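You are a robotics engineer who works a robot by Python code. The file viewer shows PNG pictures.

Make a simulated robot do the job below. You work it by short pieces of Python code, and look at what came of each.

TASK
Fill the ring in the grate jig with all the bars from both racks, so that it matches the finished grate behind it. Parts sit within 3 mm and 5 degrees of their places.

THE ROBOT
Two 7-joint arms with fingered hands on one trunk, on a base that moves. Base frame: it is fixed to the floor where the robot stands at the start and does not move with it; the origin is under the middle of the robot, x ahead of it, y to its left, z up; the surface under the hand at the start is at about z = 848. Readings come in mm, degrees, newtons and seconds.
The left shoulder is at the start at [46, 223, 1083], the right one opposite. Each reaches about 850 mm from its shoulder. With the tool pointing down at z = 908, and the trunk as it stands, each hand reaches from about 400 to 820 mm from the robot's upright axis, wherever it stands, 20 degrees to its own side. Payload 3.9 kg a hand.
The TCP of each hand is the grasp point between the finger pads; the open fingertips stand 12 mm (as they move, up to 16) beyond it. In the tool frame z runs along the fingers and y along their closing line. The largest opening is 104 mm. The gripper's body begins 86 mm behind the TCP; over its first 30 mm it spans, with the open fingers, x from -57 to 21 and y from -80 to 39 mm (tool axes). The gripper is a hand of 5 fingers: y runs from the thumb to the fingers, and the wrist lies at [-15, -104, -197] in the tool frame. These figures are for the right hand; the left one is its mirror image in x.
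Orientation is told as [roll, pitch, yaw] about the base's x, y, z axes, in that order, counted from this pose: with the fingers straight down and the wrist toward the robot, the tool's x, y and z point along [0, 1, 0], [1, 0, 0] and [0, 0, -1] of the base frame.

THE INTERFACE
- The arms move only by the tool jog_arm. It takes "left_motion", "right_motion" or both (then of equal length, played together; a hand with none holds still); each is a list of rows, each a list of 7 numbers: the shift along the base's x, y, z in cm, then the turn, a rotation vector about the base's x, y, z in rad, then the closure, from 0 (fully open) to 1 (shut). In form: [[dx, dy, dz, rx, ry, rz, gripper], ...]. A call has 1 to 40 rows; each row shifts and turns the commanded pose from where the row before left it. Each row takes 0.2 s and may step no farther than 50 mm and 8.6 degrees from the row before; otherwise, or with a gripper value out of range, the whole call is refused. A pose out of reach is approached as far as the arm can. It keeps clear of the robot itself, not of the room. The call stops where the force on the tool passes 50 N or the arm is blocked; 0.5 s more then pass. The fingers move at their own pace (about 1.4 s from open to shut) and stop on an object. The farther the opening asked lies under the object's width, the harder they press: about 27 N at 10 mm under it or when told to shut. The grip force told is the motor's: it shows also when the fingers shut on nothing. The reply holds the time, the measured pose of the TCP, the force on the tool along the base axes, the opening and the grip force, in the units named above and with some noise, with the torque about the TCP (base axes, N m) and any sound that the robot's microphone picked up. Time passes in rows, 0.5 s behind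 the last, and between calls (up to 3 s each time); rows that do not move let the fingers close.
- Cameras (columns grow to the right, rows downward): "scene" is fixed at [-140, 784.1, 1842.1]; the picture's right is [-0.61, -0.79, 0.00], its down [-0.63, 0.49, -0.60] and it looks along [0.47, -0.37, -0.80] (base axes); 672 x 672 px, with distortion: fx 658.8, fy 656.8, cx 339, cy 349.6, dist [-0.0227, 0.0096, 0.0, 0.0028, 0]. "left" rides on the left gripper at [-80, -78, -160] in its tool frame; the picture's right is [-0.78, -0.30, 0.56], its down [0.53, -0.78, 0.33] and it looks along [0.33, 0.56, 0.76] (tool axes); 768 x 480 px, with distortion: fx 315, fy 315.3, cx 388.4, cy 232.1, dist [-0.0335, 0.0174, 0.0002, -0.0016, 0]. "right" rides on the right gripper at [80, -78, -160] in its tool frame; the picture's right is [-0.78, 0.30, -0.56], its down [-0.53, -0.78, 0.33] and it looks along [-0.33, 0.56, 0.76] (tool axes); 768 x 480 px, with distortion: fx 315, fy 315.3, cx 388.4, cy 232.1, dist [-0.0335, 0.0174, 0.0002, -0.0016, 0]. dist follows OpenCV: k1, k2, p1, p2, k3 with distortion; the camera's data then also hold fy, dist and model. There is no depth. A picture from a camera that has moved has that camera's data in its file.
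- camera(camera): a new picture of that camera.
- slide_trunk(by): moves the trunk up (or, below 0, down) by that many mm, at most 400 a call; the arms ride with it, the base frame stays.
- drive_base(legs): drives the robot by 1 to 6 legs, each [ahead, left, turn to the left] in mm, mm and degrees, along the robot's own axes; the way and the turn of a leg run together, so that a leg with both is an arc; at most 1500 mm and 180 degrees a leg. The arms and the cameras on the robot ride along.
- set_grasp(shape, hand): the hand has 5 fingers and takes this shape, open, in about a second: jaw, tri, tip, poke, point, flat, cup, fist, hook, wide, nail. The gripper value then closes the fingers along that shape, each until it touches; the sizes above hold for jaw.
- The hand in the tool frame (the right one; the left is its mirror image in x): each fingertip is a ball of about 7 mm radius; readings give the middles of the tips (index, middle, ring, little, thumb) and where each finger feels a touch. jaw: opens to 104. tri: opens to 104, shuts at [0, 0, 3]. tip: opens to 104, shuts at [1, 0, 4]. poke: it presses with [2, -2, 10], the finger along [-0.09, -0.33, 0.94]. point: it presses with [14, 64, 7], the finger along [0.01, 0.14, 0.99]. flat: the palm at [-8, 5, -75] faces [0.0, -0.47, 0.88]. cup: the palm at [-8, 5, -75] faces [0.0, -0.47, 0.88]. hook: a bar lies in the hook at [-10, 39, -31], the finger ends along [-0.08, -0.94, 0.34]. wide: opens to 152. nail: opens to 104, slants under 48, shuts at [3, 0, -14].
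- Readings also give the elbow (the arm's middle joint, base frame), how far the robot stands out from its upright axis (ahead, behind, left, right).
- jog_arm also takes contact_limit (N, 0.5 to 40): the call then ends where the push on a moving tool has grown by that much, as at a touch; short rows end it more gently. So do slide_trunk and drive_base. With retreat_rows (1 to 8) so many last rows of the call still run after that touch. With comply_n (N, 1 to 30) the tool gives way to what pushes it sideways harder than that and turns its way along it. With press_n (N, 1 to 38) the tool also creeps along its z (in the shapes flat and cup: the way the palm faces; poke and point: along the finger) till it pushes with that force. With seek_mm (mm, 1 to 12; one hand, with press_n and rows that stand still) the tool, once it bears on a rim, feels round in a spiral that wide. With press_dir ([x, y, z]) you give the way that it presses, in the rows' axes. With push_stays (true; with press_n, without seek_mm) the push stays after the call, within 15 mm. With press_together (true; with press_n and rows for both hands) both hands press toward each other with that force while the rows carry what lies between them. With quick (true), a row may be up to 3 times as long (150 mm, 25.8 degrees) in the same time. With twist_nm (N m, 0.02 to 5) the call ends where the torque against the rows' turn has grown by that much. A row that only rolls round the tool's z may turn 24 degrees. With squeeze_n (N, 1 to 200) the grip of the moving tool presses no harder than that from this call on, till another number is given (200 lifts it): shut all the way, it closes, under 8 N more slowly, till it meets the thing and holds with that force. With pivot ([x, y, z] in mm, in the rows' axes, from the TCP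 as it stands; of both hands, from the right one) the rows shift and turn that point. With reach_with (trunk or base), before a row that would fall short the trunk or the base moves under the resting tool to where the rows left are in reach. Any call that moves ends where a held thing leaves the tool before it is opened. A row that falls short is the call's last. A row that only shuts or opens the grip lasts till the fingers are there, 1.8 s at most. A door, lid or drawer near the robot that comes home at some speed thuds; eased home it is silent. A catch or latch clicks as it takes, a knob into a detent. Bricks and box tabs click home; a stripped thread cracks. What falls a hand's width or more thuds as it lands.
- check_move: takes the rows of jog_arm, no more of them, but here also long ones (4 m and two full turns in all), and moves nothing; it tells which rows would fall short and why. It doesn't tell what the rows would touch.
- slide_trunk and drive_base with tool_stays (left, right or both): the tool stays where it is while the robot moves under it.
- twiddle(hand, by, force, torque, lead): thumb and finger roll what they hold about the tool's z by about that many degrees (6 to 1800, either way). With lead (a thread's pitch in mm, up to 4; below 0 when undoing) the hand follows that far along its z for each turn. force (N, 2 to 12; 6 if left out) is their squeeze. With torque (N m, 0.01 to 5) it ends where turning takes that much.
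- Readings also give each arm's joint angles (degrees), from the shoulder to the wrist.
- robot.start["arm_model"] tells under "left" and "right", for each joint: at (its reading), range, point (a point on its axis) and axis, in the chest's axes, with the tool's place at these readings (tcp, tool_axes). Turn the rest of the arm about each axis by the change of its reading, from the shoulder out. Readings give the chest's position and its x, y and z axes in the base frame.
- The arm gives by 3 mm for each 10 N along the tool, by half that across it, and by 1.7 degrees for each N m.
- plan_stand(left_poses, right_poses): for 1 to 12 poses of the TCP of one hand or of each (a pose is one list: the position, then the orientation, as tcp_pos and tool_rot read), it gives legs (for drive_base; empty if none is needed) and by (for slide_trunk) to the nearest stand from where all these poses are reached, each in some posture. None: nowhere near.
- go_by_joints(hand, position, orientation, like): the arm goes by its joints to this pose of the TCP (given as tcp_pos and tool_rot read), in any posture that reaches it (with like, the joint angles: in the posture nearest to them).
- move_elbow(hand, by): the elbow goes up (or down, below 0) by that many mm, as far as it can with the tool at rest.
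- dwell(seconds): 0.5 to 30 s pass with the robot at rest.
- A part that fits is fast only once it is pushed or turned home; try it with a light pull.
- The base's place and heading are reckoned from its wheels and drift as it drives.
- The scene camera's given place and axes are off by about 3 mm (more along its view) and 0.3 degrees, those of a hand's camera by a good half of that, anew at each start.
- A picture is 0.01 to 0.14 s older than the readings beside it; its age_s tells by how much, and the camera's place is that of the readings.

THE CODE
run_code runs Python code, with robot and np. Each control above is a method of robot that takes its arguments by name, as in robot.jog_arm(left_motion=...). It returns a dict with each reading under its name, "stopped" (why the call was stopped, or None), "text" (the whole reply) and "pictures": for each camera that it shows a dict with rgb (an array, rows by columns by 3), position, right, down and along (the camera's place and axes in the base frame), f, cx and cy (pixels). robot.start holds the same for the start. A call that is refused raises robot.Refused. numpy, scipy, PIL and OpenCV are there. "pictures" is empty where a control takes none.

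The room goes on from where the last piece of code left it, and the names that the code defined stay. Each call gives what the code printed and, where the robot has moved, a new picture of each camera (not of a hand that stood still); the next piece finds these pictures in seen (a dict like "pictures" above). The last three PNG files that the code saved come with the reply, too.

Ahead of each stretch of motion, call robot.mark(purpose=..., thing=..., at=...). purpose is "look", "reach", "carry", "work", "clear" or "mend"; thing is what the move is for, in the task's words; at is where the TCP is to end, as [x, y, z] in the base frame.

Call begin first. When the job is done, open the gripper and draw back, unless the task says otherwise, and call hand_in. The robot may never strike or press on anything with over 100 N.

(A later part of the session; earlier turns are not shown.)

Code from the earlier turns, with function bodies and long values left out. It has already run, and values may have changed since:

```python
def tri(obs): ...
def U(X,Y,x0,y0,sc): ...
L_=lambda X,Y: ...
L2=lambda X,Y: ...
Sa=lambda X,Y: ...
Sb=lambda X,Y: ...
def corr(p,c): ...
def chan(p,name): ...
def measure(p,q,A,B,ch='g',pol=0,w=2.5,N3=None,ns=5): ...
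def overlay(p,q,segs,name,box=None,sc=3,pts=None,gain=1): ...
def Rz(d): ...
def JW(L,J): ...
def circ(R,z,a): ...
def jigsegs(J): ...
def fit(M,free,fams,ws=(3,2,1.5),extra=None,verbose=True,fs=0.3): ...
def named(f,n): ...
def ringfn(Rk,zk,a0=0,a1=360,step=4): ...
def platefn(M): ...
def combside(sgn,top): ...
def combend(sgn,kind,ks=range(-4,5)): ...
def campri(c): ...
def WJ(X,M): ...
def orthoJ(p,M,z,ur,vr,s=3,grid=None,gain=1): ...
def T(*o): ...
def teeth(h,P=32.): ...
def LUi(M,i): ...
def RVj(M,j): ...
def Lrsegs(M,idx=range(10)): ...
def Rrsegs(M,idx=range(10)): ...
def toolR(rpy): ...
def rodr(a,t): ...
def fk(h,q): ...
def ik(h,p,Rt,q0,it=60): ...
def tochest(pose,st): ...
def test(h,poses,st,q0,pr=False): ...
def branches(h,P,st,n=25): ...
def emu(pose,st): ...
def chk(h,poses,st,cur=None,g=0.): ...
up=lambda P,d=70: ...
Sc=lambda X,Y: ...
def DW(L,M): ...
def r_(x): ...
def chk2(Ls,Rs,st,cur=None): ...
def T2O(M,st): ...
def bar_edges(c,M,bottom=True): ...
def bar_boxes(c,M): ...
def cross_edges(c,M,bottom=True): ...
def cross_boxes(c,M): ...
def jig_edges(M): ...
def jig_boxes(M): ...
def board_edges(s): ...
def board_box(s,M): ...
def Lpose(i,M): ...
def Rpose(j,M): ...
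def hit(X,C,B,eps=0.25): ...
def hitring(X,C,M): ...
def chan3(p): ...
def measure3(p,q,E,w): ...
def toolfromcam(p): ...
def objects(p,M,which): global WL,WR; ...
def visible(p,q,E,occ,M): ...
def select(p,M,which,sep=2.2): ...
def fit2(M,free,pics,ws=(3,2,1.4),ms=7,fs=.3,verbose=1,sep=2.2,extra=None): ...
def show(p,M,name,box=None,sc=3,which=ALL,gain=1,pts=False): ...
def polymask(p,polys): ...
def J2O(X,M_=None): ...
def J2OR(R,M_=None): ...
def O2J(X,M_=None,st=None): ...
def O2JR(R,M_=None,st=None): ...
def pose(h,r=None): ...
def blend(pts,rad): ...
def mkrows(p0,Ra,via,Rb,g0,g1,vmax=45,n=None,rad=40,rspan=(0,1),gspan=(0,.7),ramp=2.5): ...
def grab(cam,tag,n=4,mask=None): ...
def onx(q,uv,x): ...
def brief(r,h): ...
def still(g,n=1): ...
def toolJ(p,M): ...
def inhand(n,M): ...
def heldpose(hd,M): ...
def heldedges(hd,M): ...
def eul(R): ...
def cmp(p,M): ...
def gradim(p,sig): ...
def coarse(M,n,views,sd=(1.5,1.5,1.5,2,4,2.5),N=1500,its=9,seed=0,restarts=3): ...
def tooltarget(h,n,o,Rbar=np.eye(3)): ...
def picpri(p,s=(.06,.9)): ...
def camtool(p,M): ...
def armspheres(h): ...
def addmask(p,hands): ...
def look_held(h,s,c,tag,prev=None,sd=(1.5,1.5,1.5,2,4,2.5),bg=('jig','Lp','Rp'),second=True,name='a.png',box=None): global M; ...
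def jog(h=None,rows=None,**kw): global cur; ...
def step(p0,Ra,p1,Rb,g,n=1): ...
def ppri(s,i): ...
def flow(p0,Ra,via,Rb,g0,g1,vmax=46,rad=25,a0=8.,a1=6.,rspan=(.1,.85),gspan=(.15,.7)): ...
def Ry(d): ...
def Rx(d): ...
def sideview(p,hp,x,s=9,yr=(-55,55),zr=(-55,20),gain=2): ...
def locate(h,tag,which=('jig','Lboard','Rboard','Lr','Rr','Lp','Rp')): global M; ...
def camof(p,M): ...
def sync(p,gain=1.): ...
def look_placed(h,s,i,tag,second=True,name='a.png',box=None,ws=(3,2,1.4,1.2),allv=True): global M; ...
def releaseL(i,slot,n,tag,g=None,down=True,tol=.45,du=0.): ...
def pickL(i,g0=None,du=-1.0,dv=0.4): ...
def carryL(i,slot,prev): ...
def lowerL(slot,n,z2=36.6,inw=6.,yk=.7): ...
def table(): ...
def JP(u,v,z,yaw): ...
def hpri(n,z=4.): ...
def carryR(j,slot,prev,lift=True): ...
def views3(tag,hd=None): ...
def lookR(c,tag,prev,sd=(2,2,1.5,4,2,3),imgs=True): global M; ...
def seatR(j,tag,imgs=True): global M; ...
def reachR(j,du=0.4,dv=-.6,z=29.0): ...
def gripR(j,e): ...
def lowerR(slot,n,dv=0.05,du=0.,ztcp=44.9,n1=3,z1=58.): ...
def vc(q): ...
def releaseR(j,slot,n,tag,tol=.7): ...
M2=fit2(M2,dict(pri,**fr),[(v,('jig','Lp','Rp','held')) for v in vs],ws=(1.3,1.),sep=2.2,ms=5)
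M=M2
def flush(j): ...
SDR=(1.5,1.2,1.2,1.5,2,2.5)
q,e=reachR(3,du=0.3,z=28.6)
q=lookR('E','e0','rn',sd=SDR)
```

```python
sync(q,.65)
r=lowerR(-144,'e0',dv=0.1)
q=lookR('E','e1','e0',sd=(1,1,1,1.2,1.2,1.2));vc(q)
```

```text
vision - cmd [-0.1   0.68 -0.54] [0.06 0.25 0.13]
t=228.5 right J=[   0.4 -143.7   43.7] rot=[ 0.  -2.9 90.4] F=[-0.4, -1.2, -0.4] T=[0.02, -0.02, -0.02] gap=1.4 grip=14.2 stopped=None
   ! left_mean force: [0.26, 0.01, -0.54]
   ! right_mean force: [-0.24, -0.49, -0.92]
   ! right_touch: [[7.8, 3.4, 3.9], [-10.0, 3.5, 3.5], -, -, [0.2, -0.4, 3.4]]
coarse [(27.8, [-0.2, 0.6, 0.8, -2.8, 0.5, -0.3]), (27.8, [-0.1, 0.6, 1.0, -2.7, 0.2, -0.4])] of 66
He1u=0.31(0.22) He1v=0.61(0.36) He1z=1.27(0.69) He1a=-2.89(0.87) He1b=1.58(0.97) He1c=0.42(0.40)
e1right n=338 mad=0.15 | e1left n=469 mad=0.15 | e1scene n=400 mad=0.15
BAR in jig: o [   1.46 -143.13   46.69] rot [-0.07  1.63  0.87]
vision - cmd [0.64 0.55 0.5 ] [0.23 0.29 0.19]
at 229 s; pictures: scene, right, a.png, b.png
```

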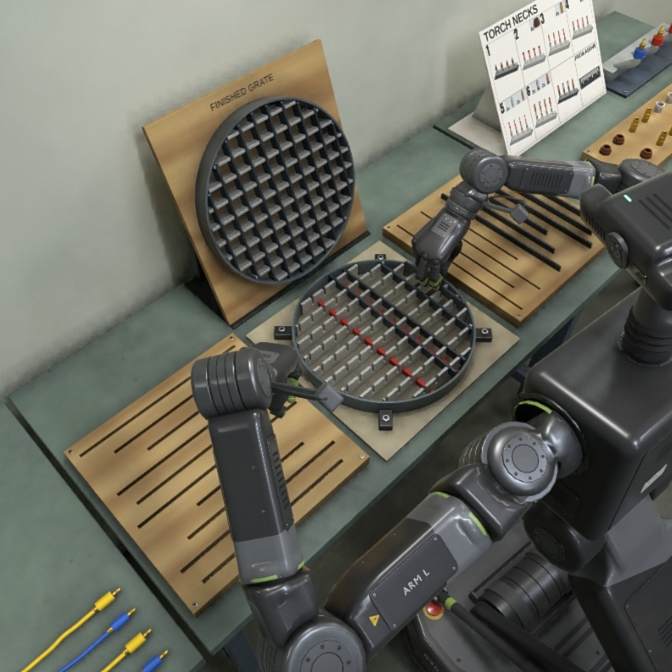

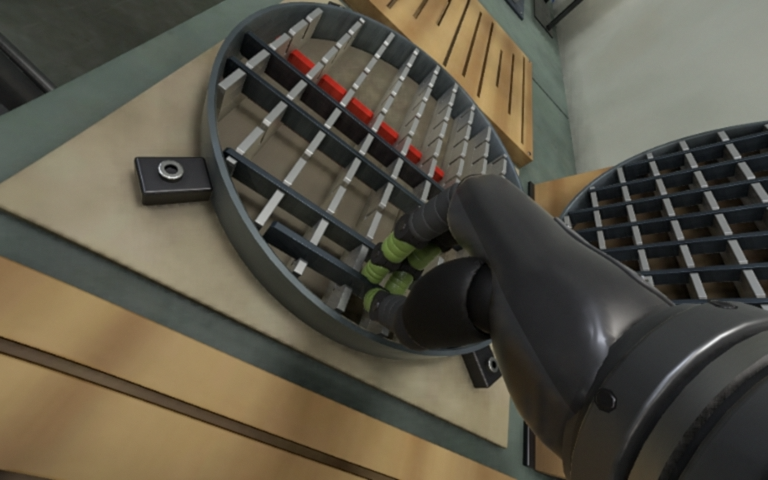

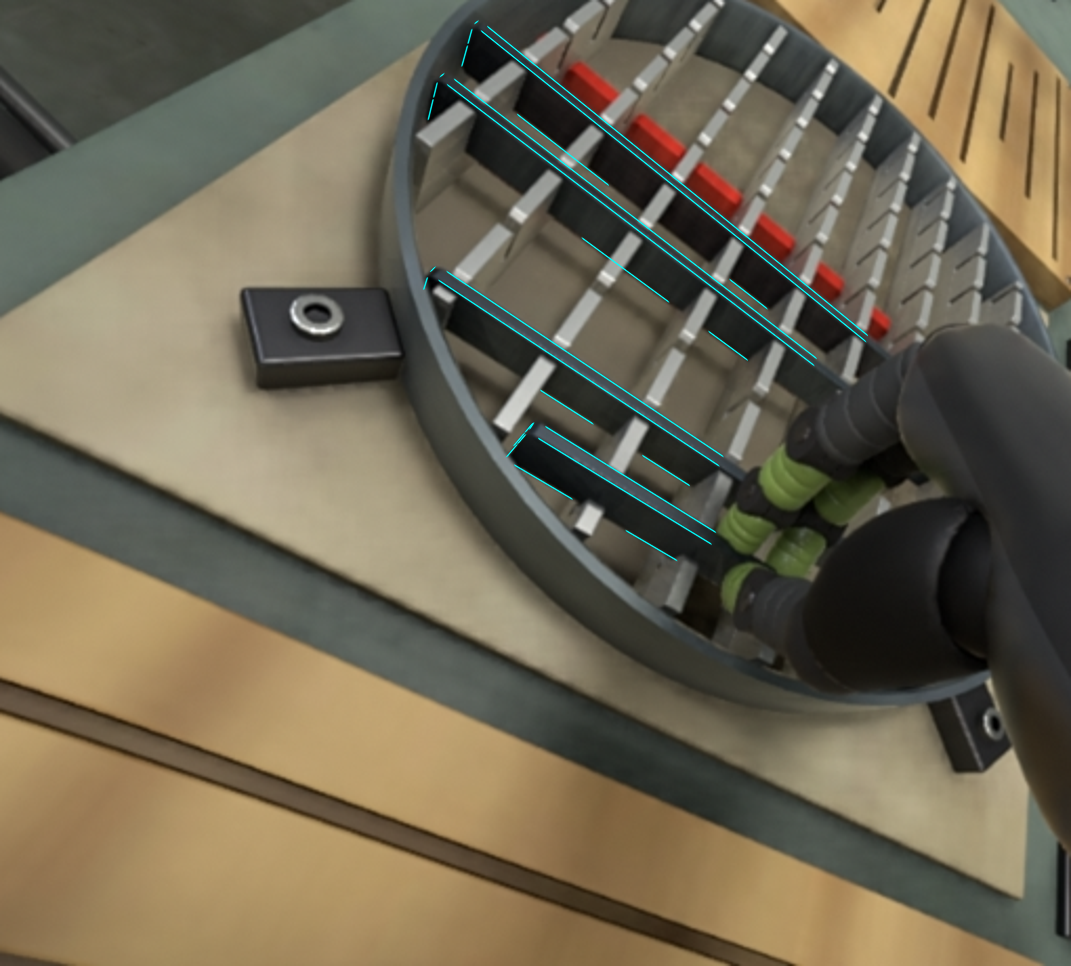

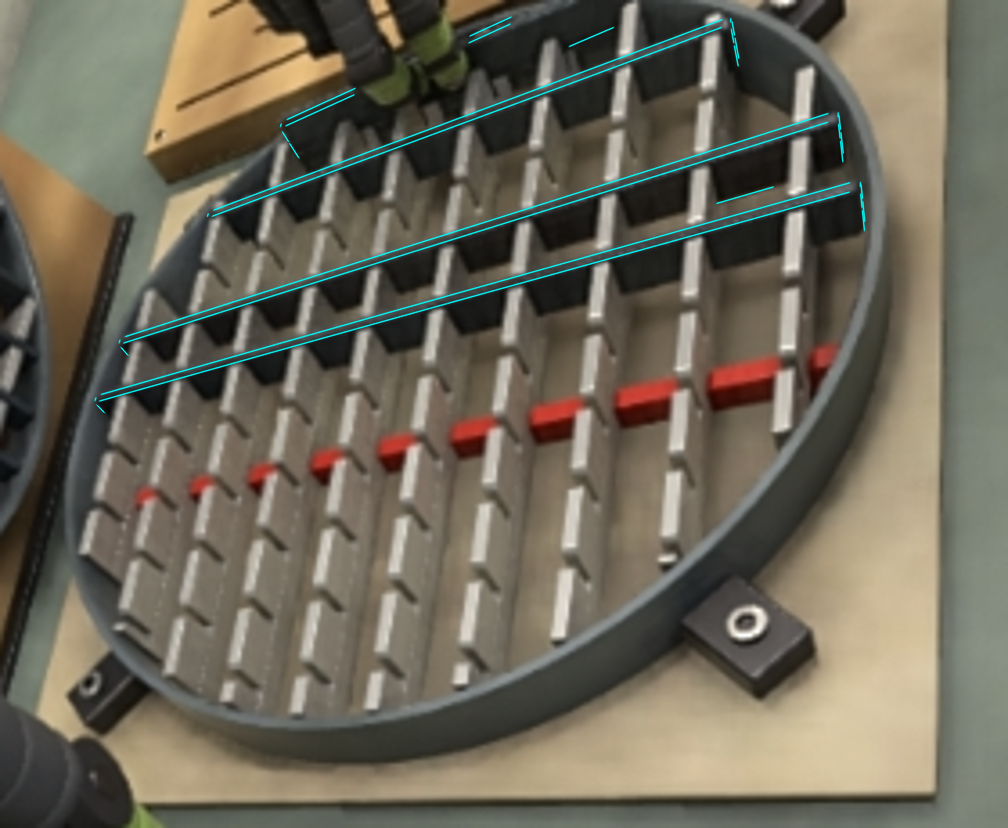

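```python
M['He1u']=0.05
q=releaseR(3,-144,'e1','s3')
```

```text
trim [-1.08  0.   -0.7 ]
t=230.2 right J=[  -0.3 -144.8   44.5] rot=[-0.1 -3.  90.4] F=[0.4, 0.1, -0.6] T=[-0.01, 0.02, -0.03] gap=11.9 grip=0.0 stopped=None
   ! left_mean force: [0.15, -0.25, 0.0]
   ! right_mean force: [0.61, -0.21, -0.38]
   ! right_touch: [[13.0, 14.3, 11.3], -, -, -, -]
Rp3u=0.31(0.39) Rp3v=0.31(0.34) Rp3z=0.00(0.82) Rp3a=0.06(0.99) Rp3b=-0.08(0.73) Rp3c=0.01(0.30)
s3right n=340 mad=0.21 | s3left n=473 mad=0.16 | s3scene n=404 mad=0.17
vision - cmd [ 0.47 -0.09  0.24] [0.24 0.28 0.16]
at 230 s; pictures: scene, right, a.png, b.png
```

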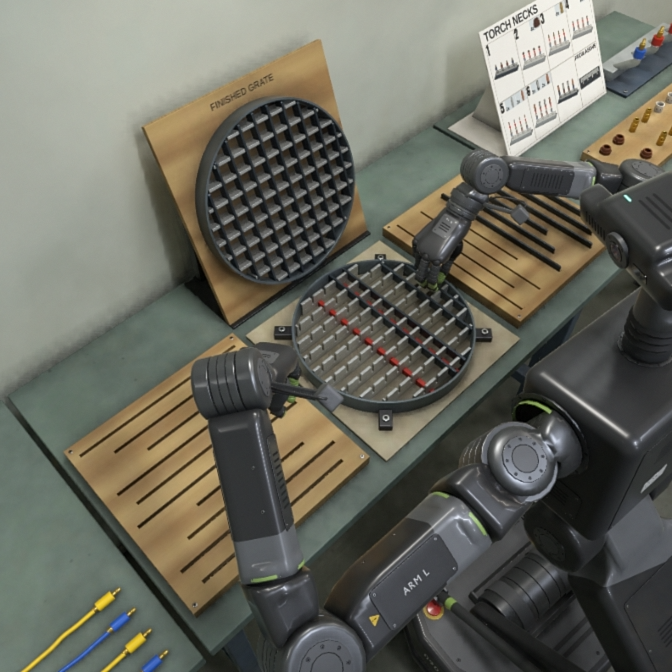

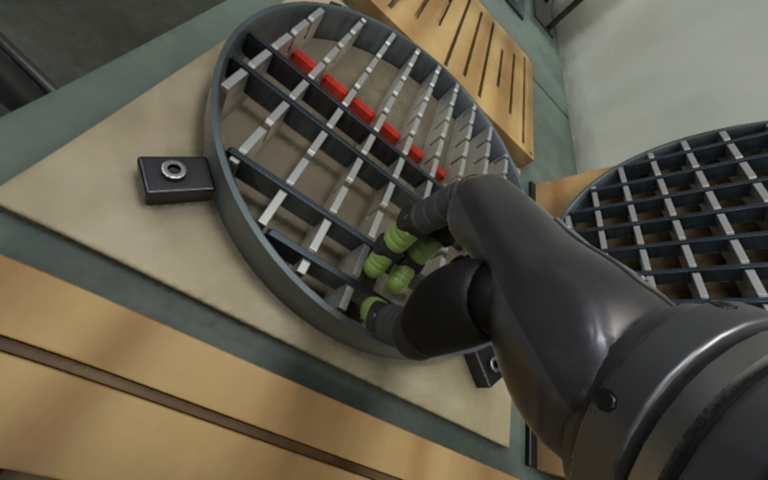

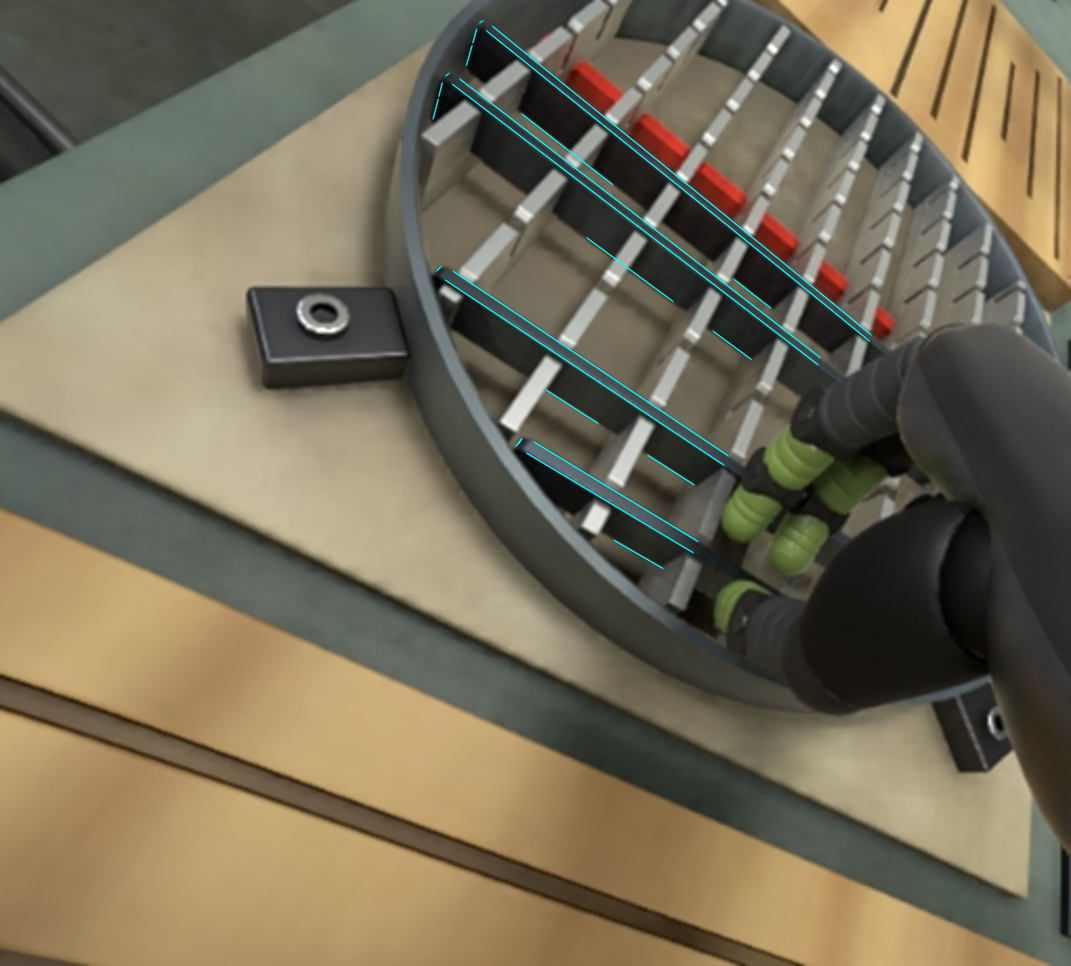

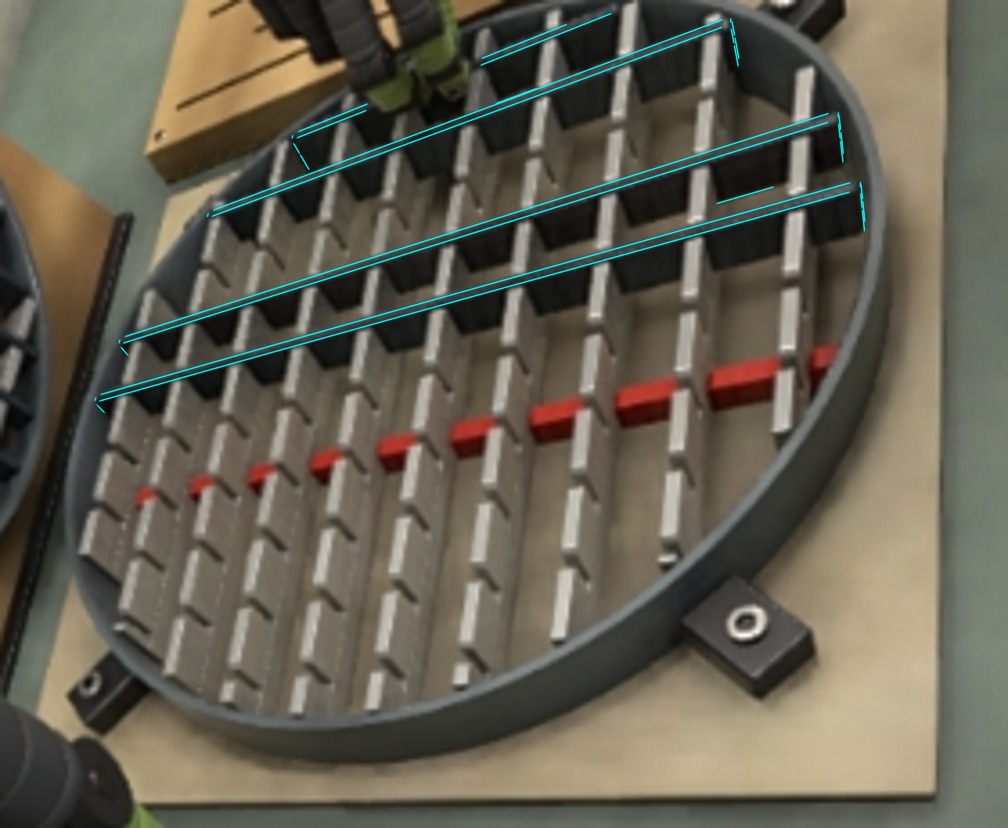

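```python
for k,v in zip('uvzabc',(.2,0.2,1.3,-2.3,-.3,.2)):M['Hrn'+k]=v
q,e=reachR(4,du=0.3,z=28.6)
q=gripR(4,e)
carryR(4,48,'rn')
q=lookR('B','f0','rn',sd=SDR);vc(q)
```

```text
t=233.4 right J=[  15.6 -369.    27.4] rot=[-0.3 -0.2 90. ] F=[-0.6, -0.1, 0.5] T=[0.01, 0.01, 0.01] gap=15.0 grip=0.1 stopped=None
KR4right vision tool [  14.53 -370.17   28.38] [ 0.23 -0.29 -0.01] minus reading [-1.03 -1.19  1.  ] [ 0.03  0.01 -0.04]
vision - cmd [-0.6  -1.39 -0.22] [ 0.23 -0.29 -0.01]
err [0.48 1.11 0.18]
trim [0.5 1.1 0.2]
t=235.1 right J=[  16.3 -368.5   27.8] rot=[-0.3 -0.2 90. ] F=[-0.4, -0.2, 0.5] T=[-0.01, -0.02, -0.01] gap=6.4 grip=14.1 stopped=None
   ! left_mean force: [-0.14, -0.18, 0.21]
   ! right_mean force: [-0.01, 0.2, 0.16]
   ! right_touch: [[7.8, 2.9, 2.8], [-8.2, 2.9, 3.5], -, -, [-0.1, -1.5, 1.8]]
[[7.4, 7.9, 3.2], [-9.5, 7.6, 3.1], [0.4, -5.7, 1.1]]
GR4right vision tool [  14.96 -368.79   28.04] [ 0.29 -0.31  0.02] minus reading [-1.37 -0.33  0.26] [ 0.09 -0.01 -0.01]
vision - cmd [ 0.3  -0.   -0.56] [ 0.11 -0.08  0.03]
t=239.6 right J=[ 2.4 49.9 62.2] rot=[ 0.5 -2.2 89.8] F=[0.3, 0.3, -2.3] T=[-0.01, 0.04, 0.0] gap=3.6 grip=13.9 stopped=None
   ! left_mean force: [0.08, 0.1, -0.05]
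   ! right_mean force: [0.04, -0.01, -2.07]
   ! right_touch: [[8.3, 2.6, 2.8], [-9.6, 3.6, 2.9], -, -, [0.2, -1.0, 1.7]]
[90.5, 10.3, -77.4, 89.2, 96.4, -64.1, -20.1]
coarse [(88.5, [-0.0, 0.4, 0.1, -4.6, -0.1, -0.7]), (88.5, [-0.1, 0.4, 0.2, -4.4, -0.2, -0.7])] of 189
Hf0u=0.27(0.15) Hf0v=0.46(0.12) Hf0z=0.67(0.18) Hf0a=-4.83(0.38) Hf0b=-0.17(0.10) Hf0c=-0.61(0.06)
f0right n=345 mad=0.27 | f0left n=405 mad=0.14 | f0scene n=282 mad=0.16
BAR in jig: o [ 1.   50.43 64.02] rot [-2.72  0.43 -0.78]
vision - cmd [0.93 2.14 0.64] [-0.19  0.28  0.02]
at 240 s; pictures: scene, right, a.png, b.png
```

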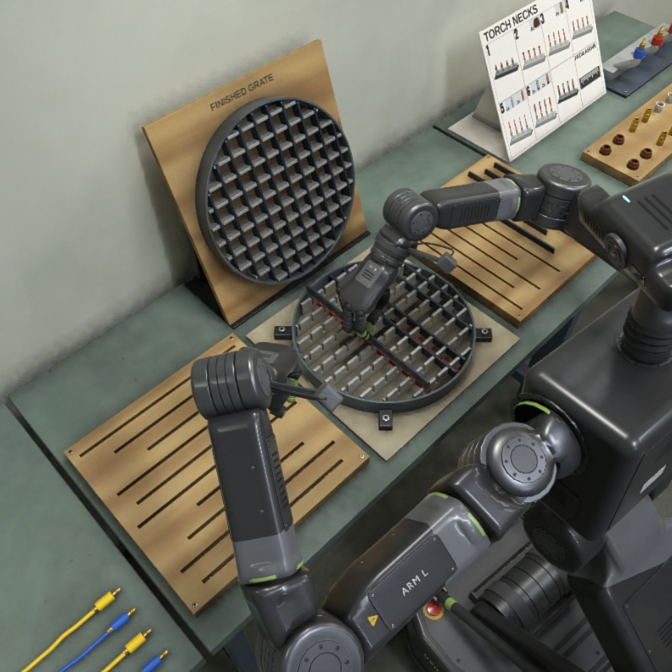

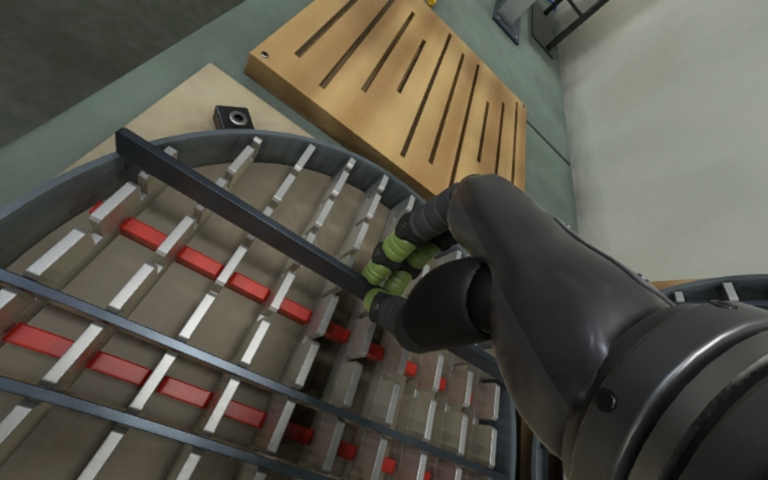

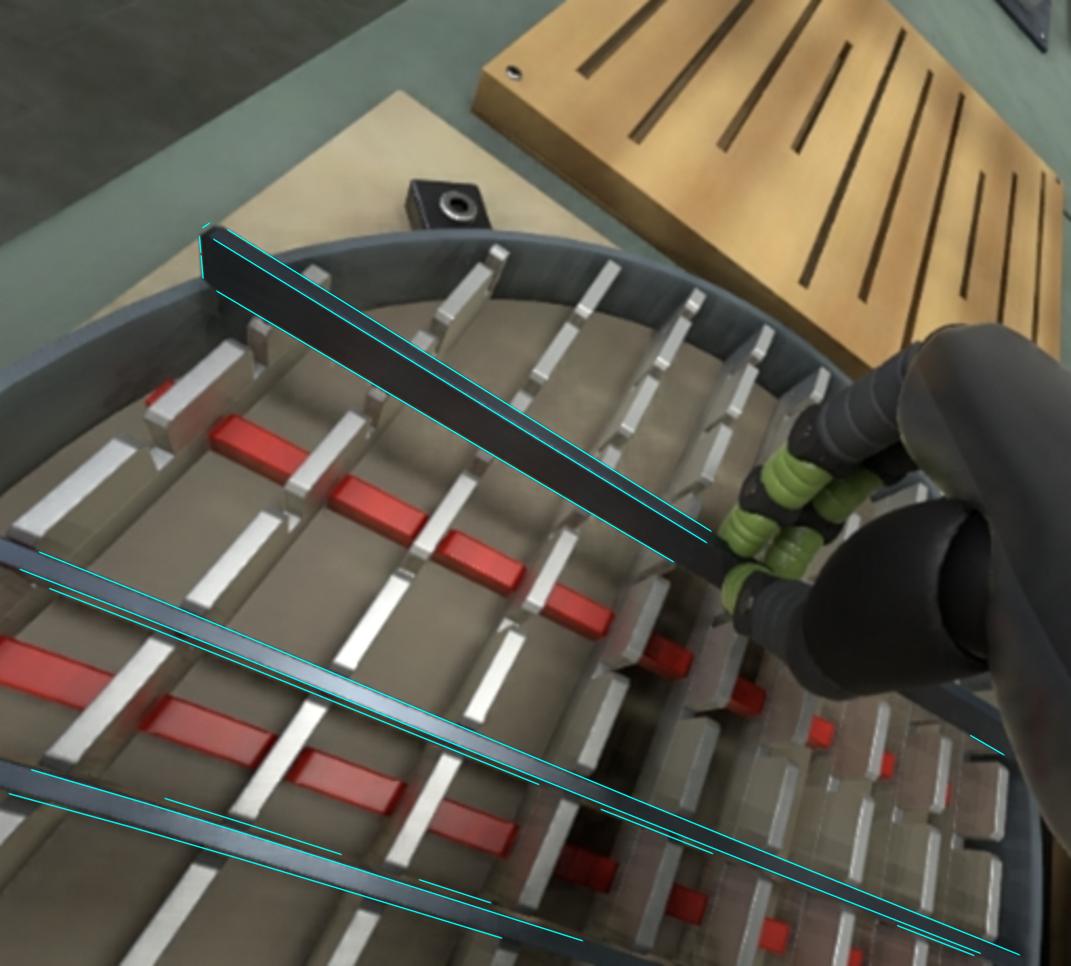

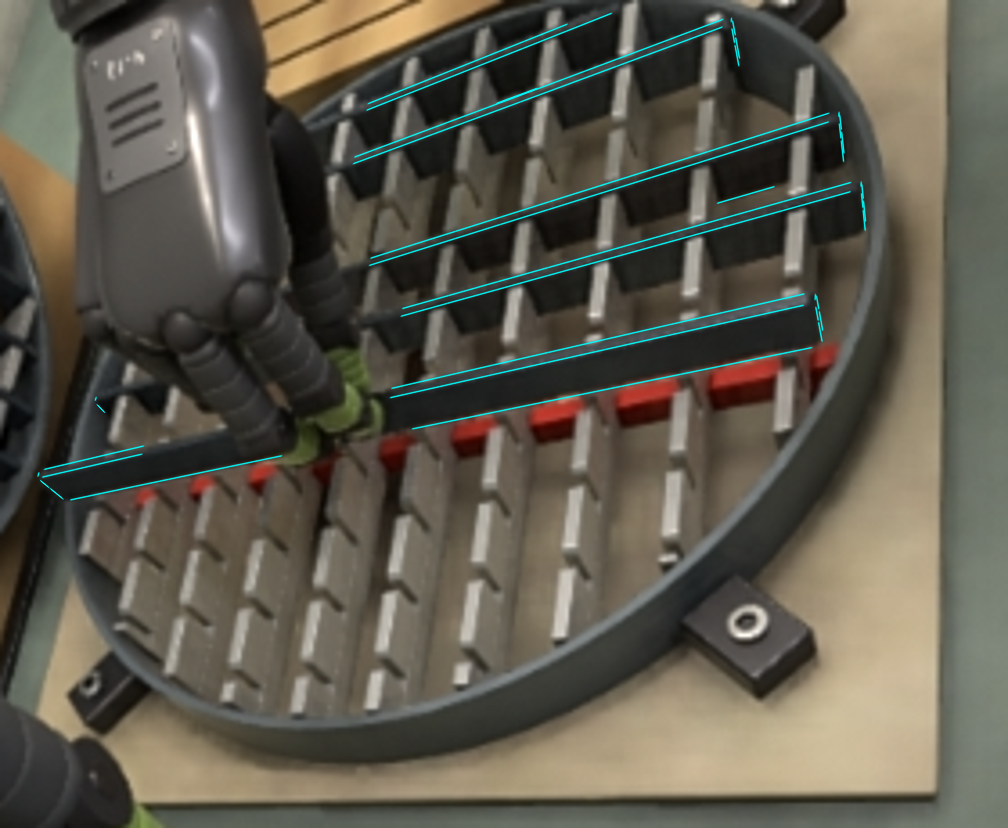

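```python
sync(q,.8)
r=lowerR(48,'f0',n1=4)
q=lookR('B','f1','f0',sd=(1,1,1,1.2,1.2,1.2));vc(q)
```

```text
vision - cmd [0.93 2.14 0.64] [-0.19  0.28  0.02]
t=241.8 right J=[ 0.7 47.3 44.2] rot=[ 0.2 -4.7 90.5] F=[-0.5, -0.5, -2.5] T=[0.03, 0.03, -0.01] gap=3.6 grip=14.1 stopped=None
   ! left_mean force: [0.47, -0.21, 0.1]
   ! right_mean force: [-0.72, -0.19, -2.27]
   ! right_touch: [[8.5, 3.7, 3.2], [-9.4, 2.4, 3.2], -, -, [0.0, -1.2, 2.2]]
coarse [(73.6, [0.4, 0.9, -0.2, -4.9, -0.8, -0.4]), (73.6, [0.3, 0.9, -0.2, -4.9, -0.8, -0.4])] of 142
Hf1u=0.99(0.16) Hf1v=0.57(0.13) Hf1z=0.27(0.22) Hf1a=-4.40(0.40) Hf1b=-0.91(0.13) Hf1c=-0.52(0.07)
f1right n=313 mad=0.26 | f1left n=381 mad=0.16 | f1scene n=272 mad=0.15
BAR in jig: o [ 1.3  48.34 44.88] rot [ 0.34 -0.66 -0.04]
vision - cmd [ 0.58  0.14 -0.33] [-0.09  0.08 -0.1 ]
at 242 s; pictures: scene, right, a.png, b.png
```

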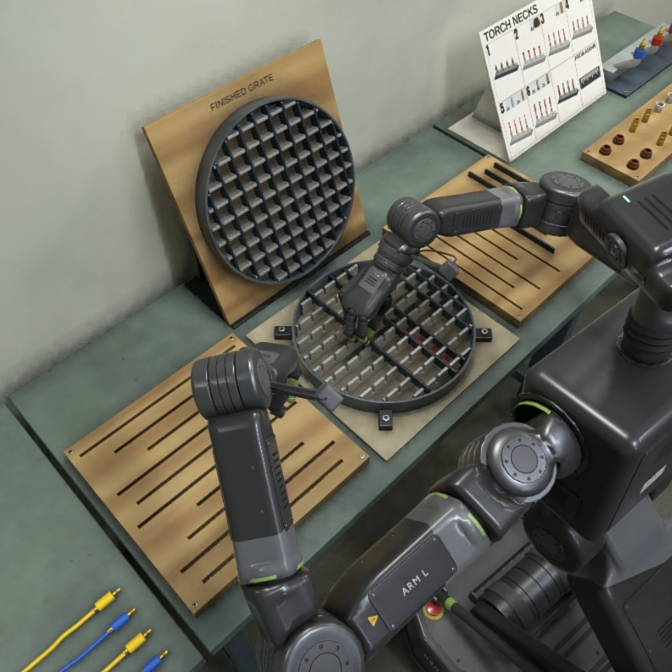

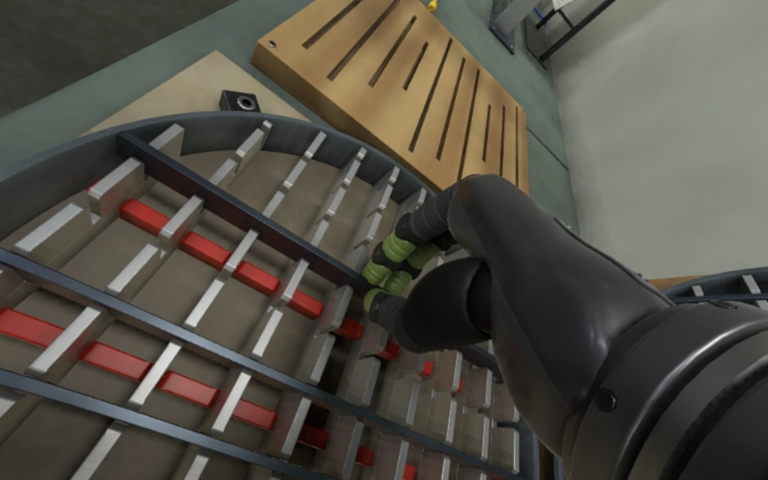

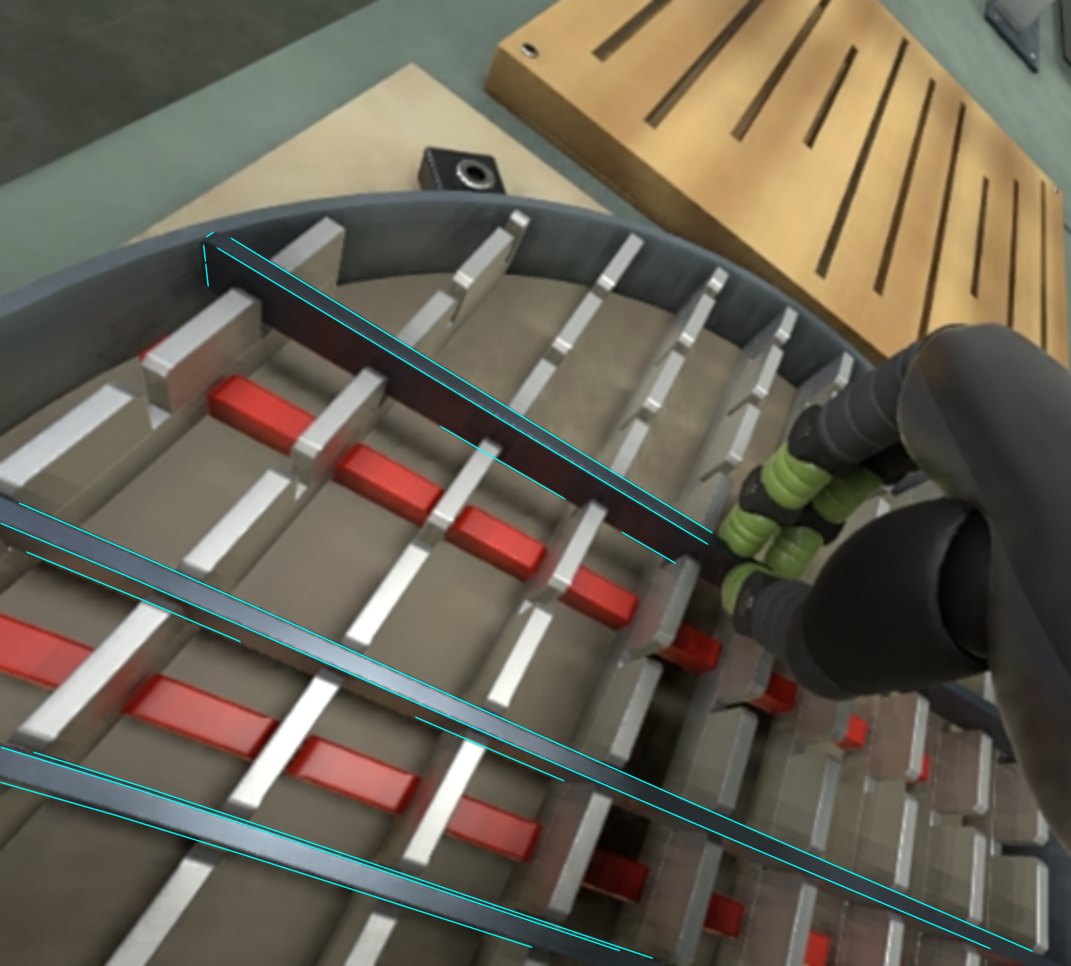

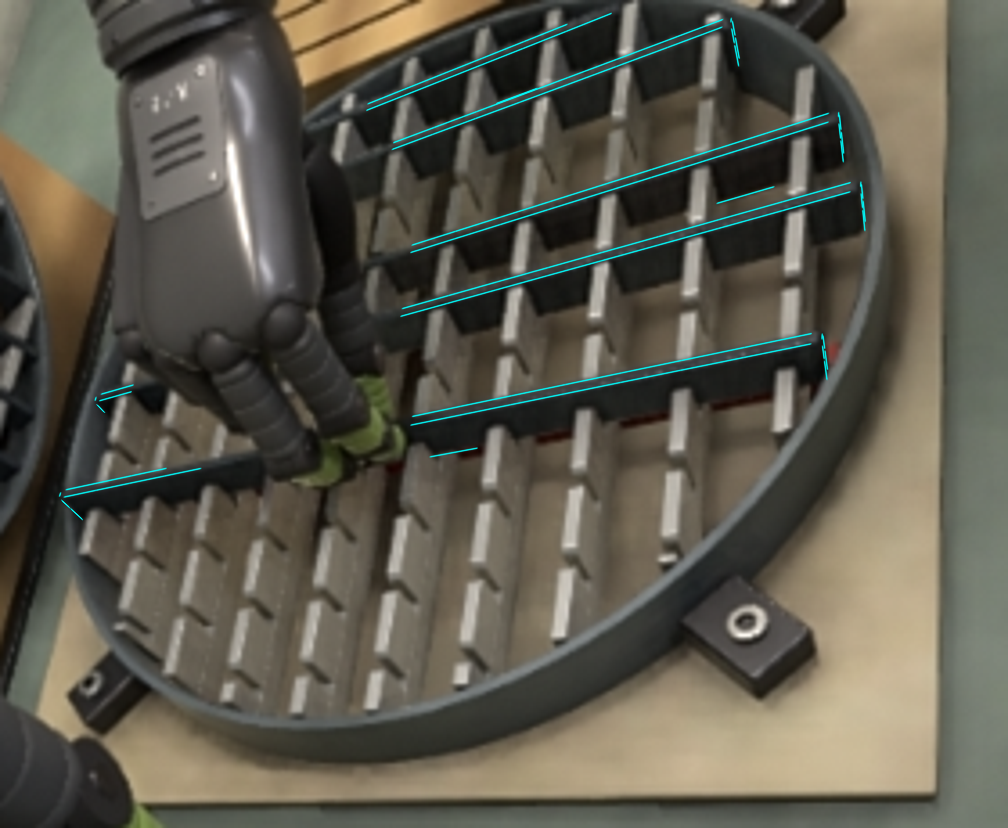

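```python
q=releaseR(4,48,'f1','s4')
```

```text
trim [-1.17  0.    0.  ]
t=243.5 right J=[-0.9 47.6 43.6] rot=[ 0.2 -4.7 90.5] F=[-0.8, -0.3, 0.5] T=[0.0, 0.0, 0.01] gap=12.9 grip=0.1 stopped=None
   ! left_mean force: [-0.09, 0.04, 0.07]
   ! right_mean force: [0.64, 0.18, -0.39]
Rp4u=-0.71(0.25) Rp4v=0.21(0.17) Rp4z=0.39(0.28) Rp4a=0.69(0.42) Rp4b=0.04(0.18) Rp4c=0.06(0.10)
s4right n=321 mad=0.25 | s4left n=370 mad=0.15 | s4scene n=266 mad=0.15
vision - cmd [-0.2   0.03 -0.15] [-0.07  0.11 -0.08]
at 243 s; pictures: scene, right, a.png, b.png
```

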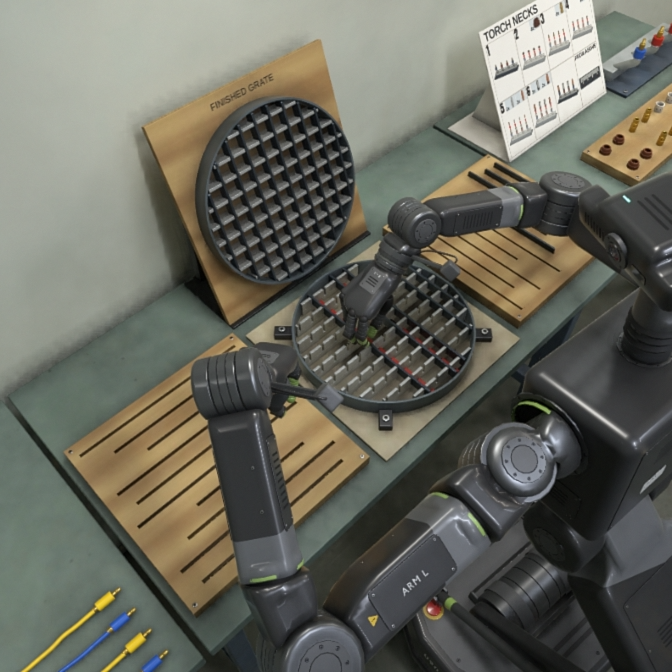

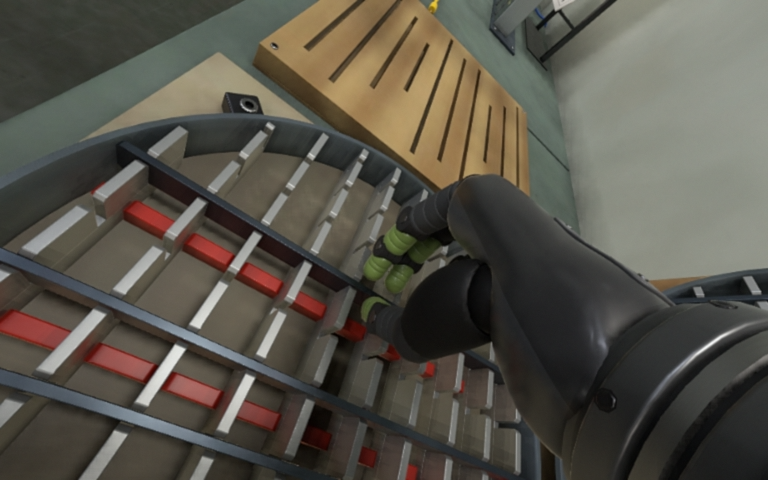

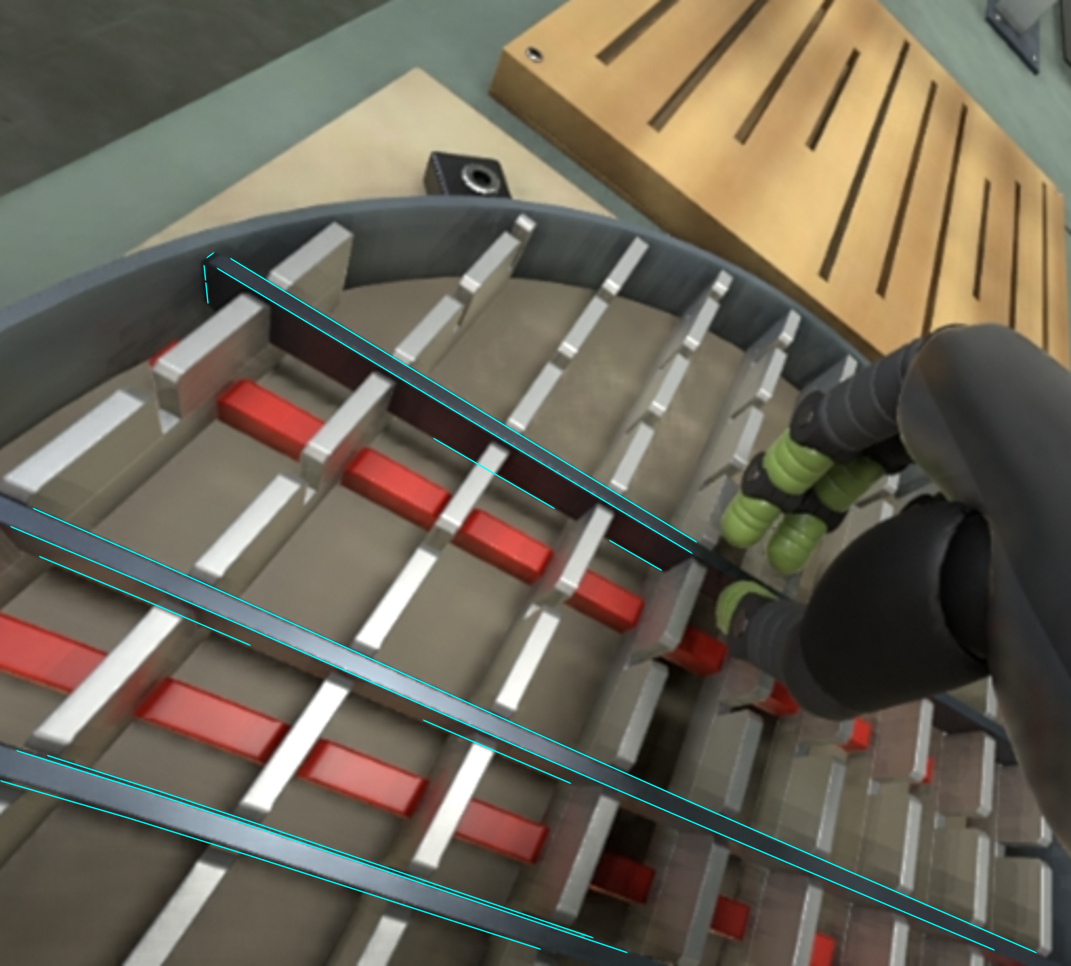

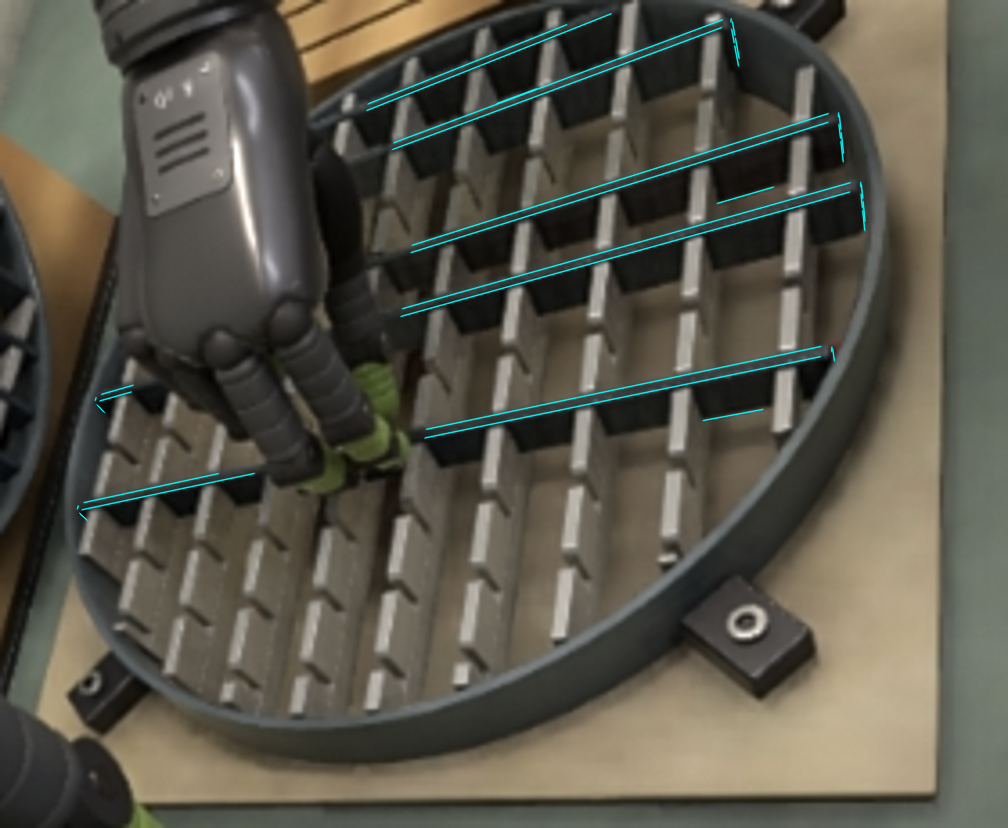

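```python
for k,v in zip('uvzabc',(.3,0.3,1.1,-2.8,-.4,0.)):M['Hrn'+k]=v
q,e=reachR(5,du=0.4,dv=0.2,z=28.7)
e[1]-=.8
q=gripR(5,e)
carryR(5,111,'rn')
q=lookR('D','g0','rn',sd=SDR);vc(q)
```

```text
t=247.6 right J=[  15.7 -403.    26.6] rot=[ 0.  -0.1 90.1] F=[0.3, 0.4, 0.6] T=[-0.03, 0.01, 0.0] gap=12.6 grip=0.0 stopped=None
KR5right vision tool [  15.07 -403.55   28.61] [ 0.02 -0.    0.13] minus reading [-0.62 -0.54  2.02] [-0.08 -0.   -0.01]
vision - cmd [-0.16 -1.52 -0.09] [ 0.02 -0.    0.13]
err [0.13 1.21 0.08]
t=248.9 right J=[  15.7 -402.8   26.6] rot=[-0.1 -0.1 90.1] F=[-0.1, -0.4, -0.3] T=[0.02, -0.01, 0.0] gap=4.3 grip=14.0 stopped=None
   ! left_mean force: [0.06, 0.15, 0.14]
   ! right_mean force: [-0.12, -0.02, -0.19]
   ! right_touch: [[8.5, 3.0, 4.4], [-8.7, 3.0, 3.5], -, -, [-0.2, -0.9, 2.7]]
[[8.3, 7.7, 4.2], [-8.6, 8.5, 3.3], [0.5, -6.6, 1.9]]
GR5right vision tool [  15.   -403.47   28.39] [ 0.05 -0.03  0.11] minus reading [-0.71 -0.66  1.81] [-0.05  0.07 -0.03]
vision - cmd [-0.1  -0.23 -0.24] [ 0.03 -0.03  0.01]
t=254.5 right J=[  0.9 111.9  62.3] rot=[ 0.1 -2.7 89.9] F=[0.4, 0.1, -1.9] T=[0.03, -0.01, -0.01] gap=4.2 grip=13.8 stopped=None
   ! left_mean force: [-0.04, 0.19, -0.3]
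   ! right_mean force: [-0.08, -0.15, -1.32]
   ! right_touch: [[8.0, 4.1, 4.0], [-9.8, 3.4, 3.0], -, -, [0.0, -0.7, 2.1]]
[90.9, 0.8, -78.3, 81.7, 93.9, -62.3, -18.6]
coarse [(61.5, [0.1, 0.8, 1.0, -3.6, 0.2, 0.9]), (61.5, [0.1, 0.8, 1.1, -3.6, 0.2, 1.0])] of 121
Hg0u=0.65(0.15) Hg0v=0.94(0.14) Hg0z=1.73(0.24) Hg0a=-3.88(0.39) Hg0b=-0.19(0.18) Hg0c=1.14(0.09)
g0right n=256 mad=0.22 | g0left n=318 mad=0.15 | g0scene n=201 mad=0.14
BAR in jig: o [  1.12 112.05  64.32] rot [-1.02 -0.14  1.08]
vision - cmd [ 0.77  0.44 -0.35] [ 0.06 -0.32 -0.07]
at 255 s; pictures: scene, right, a.png, b.png
```

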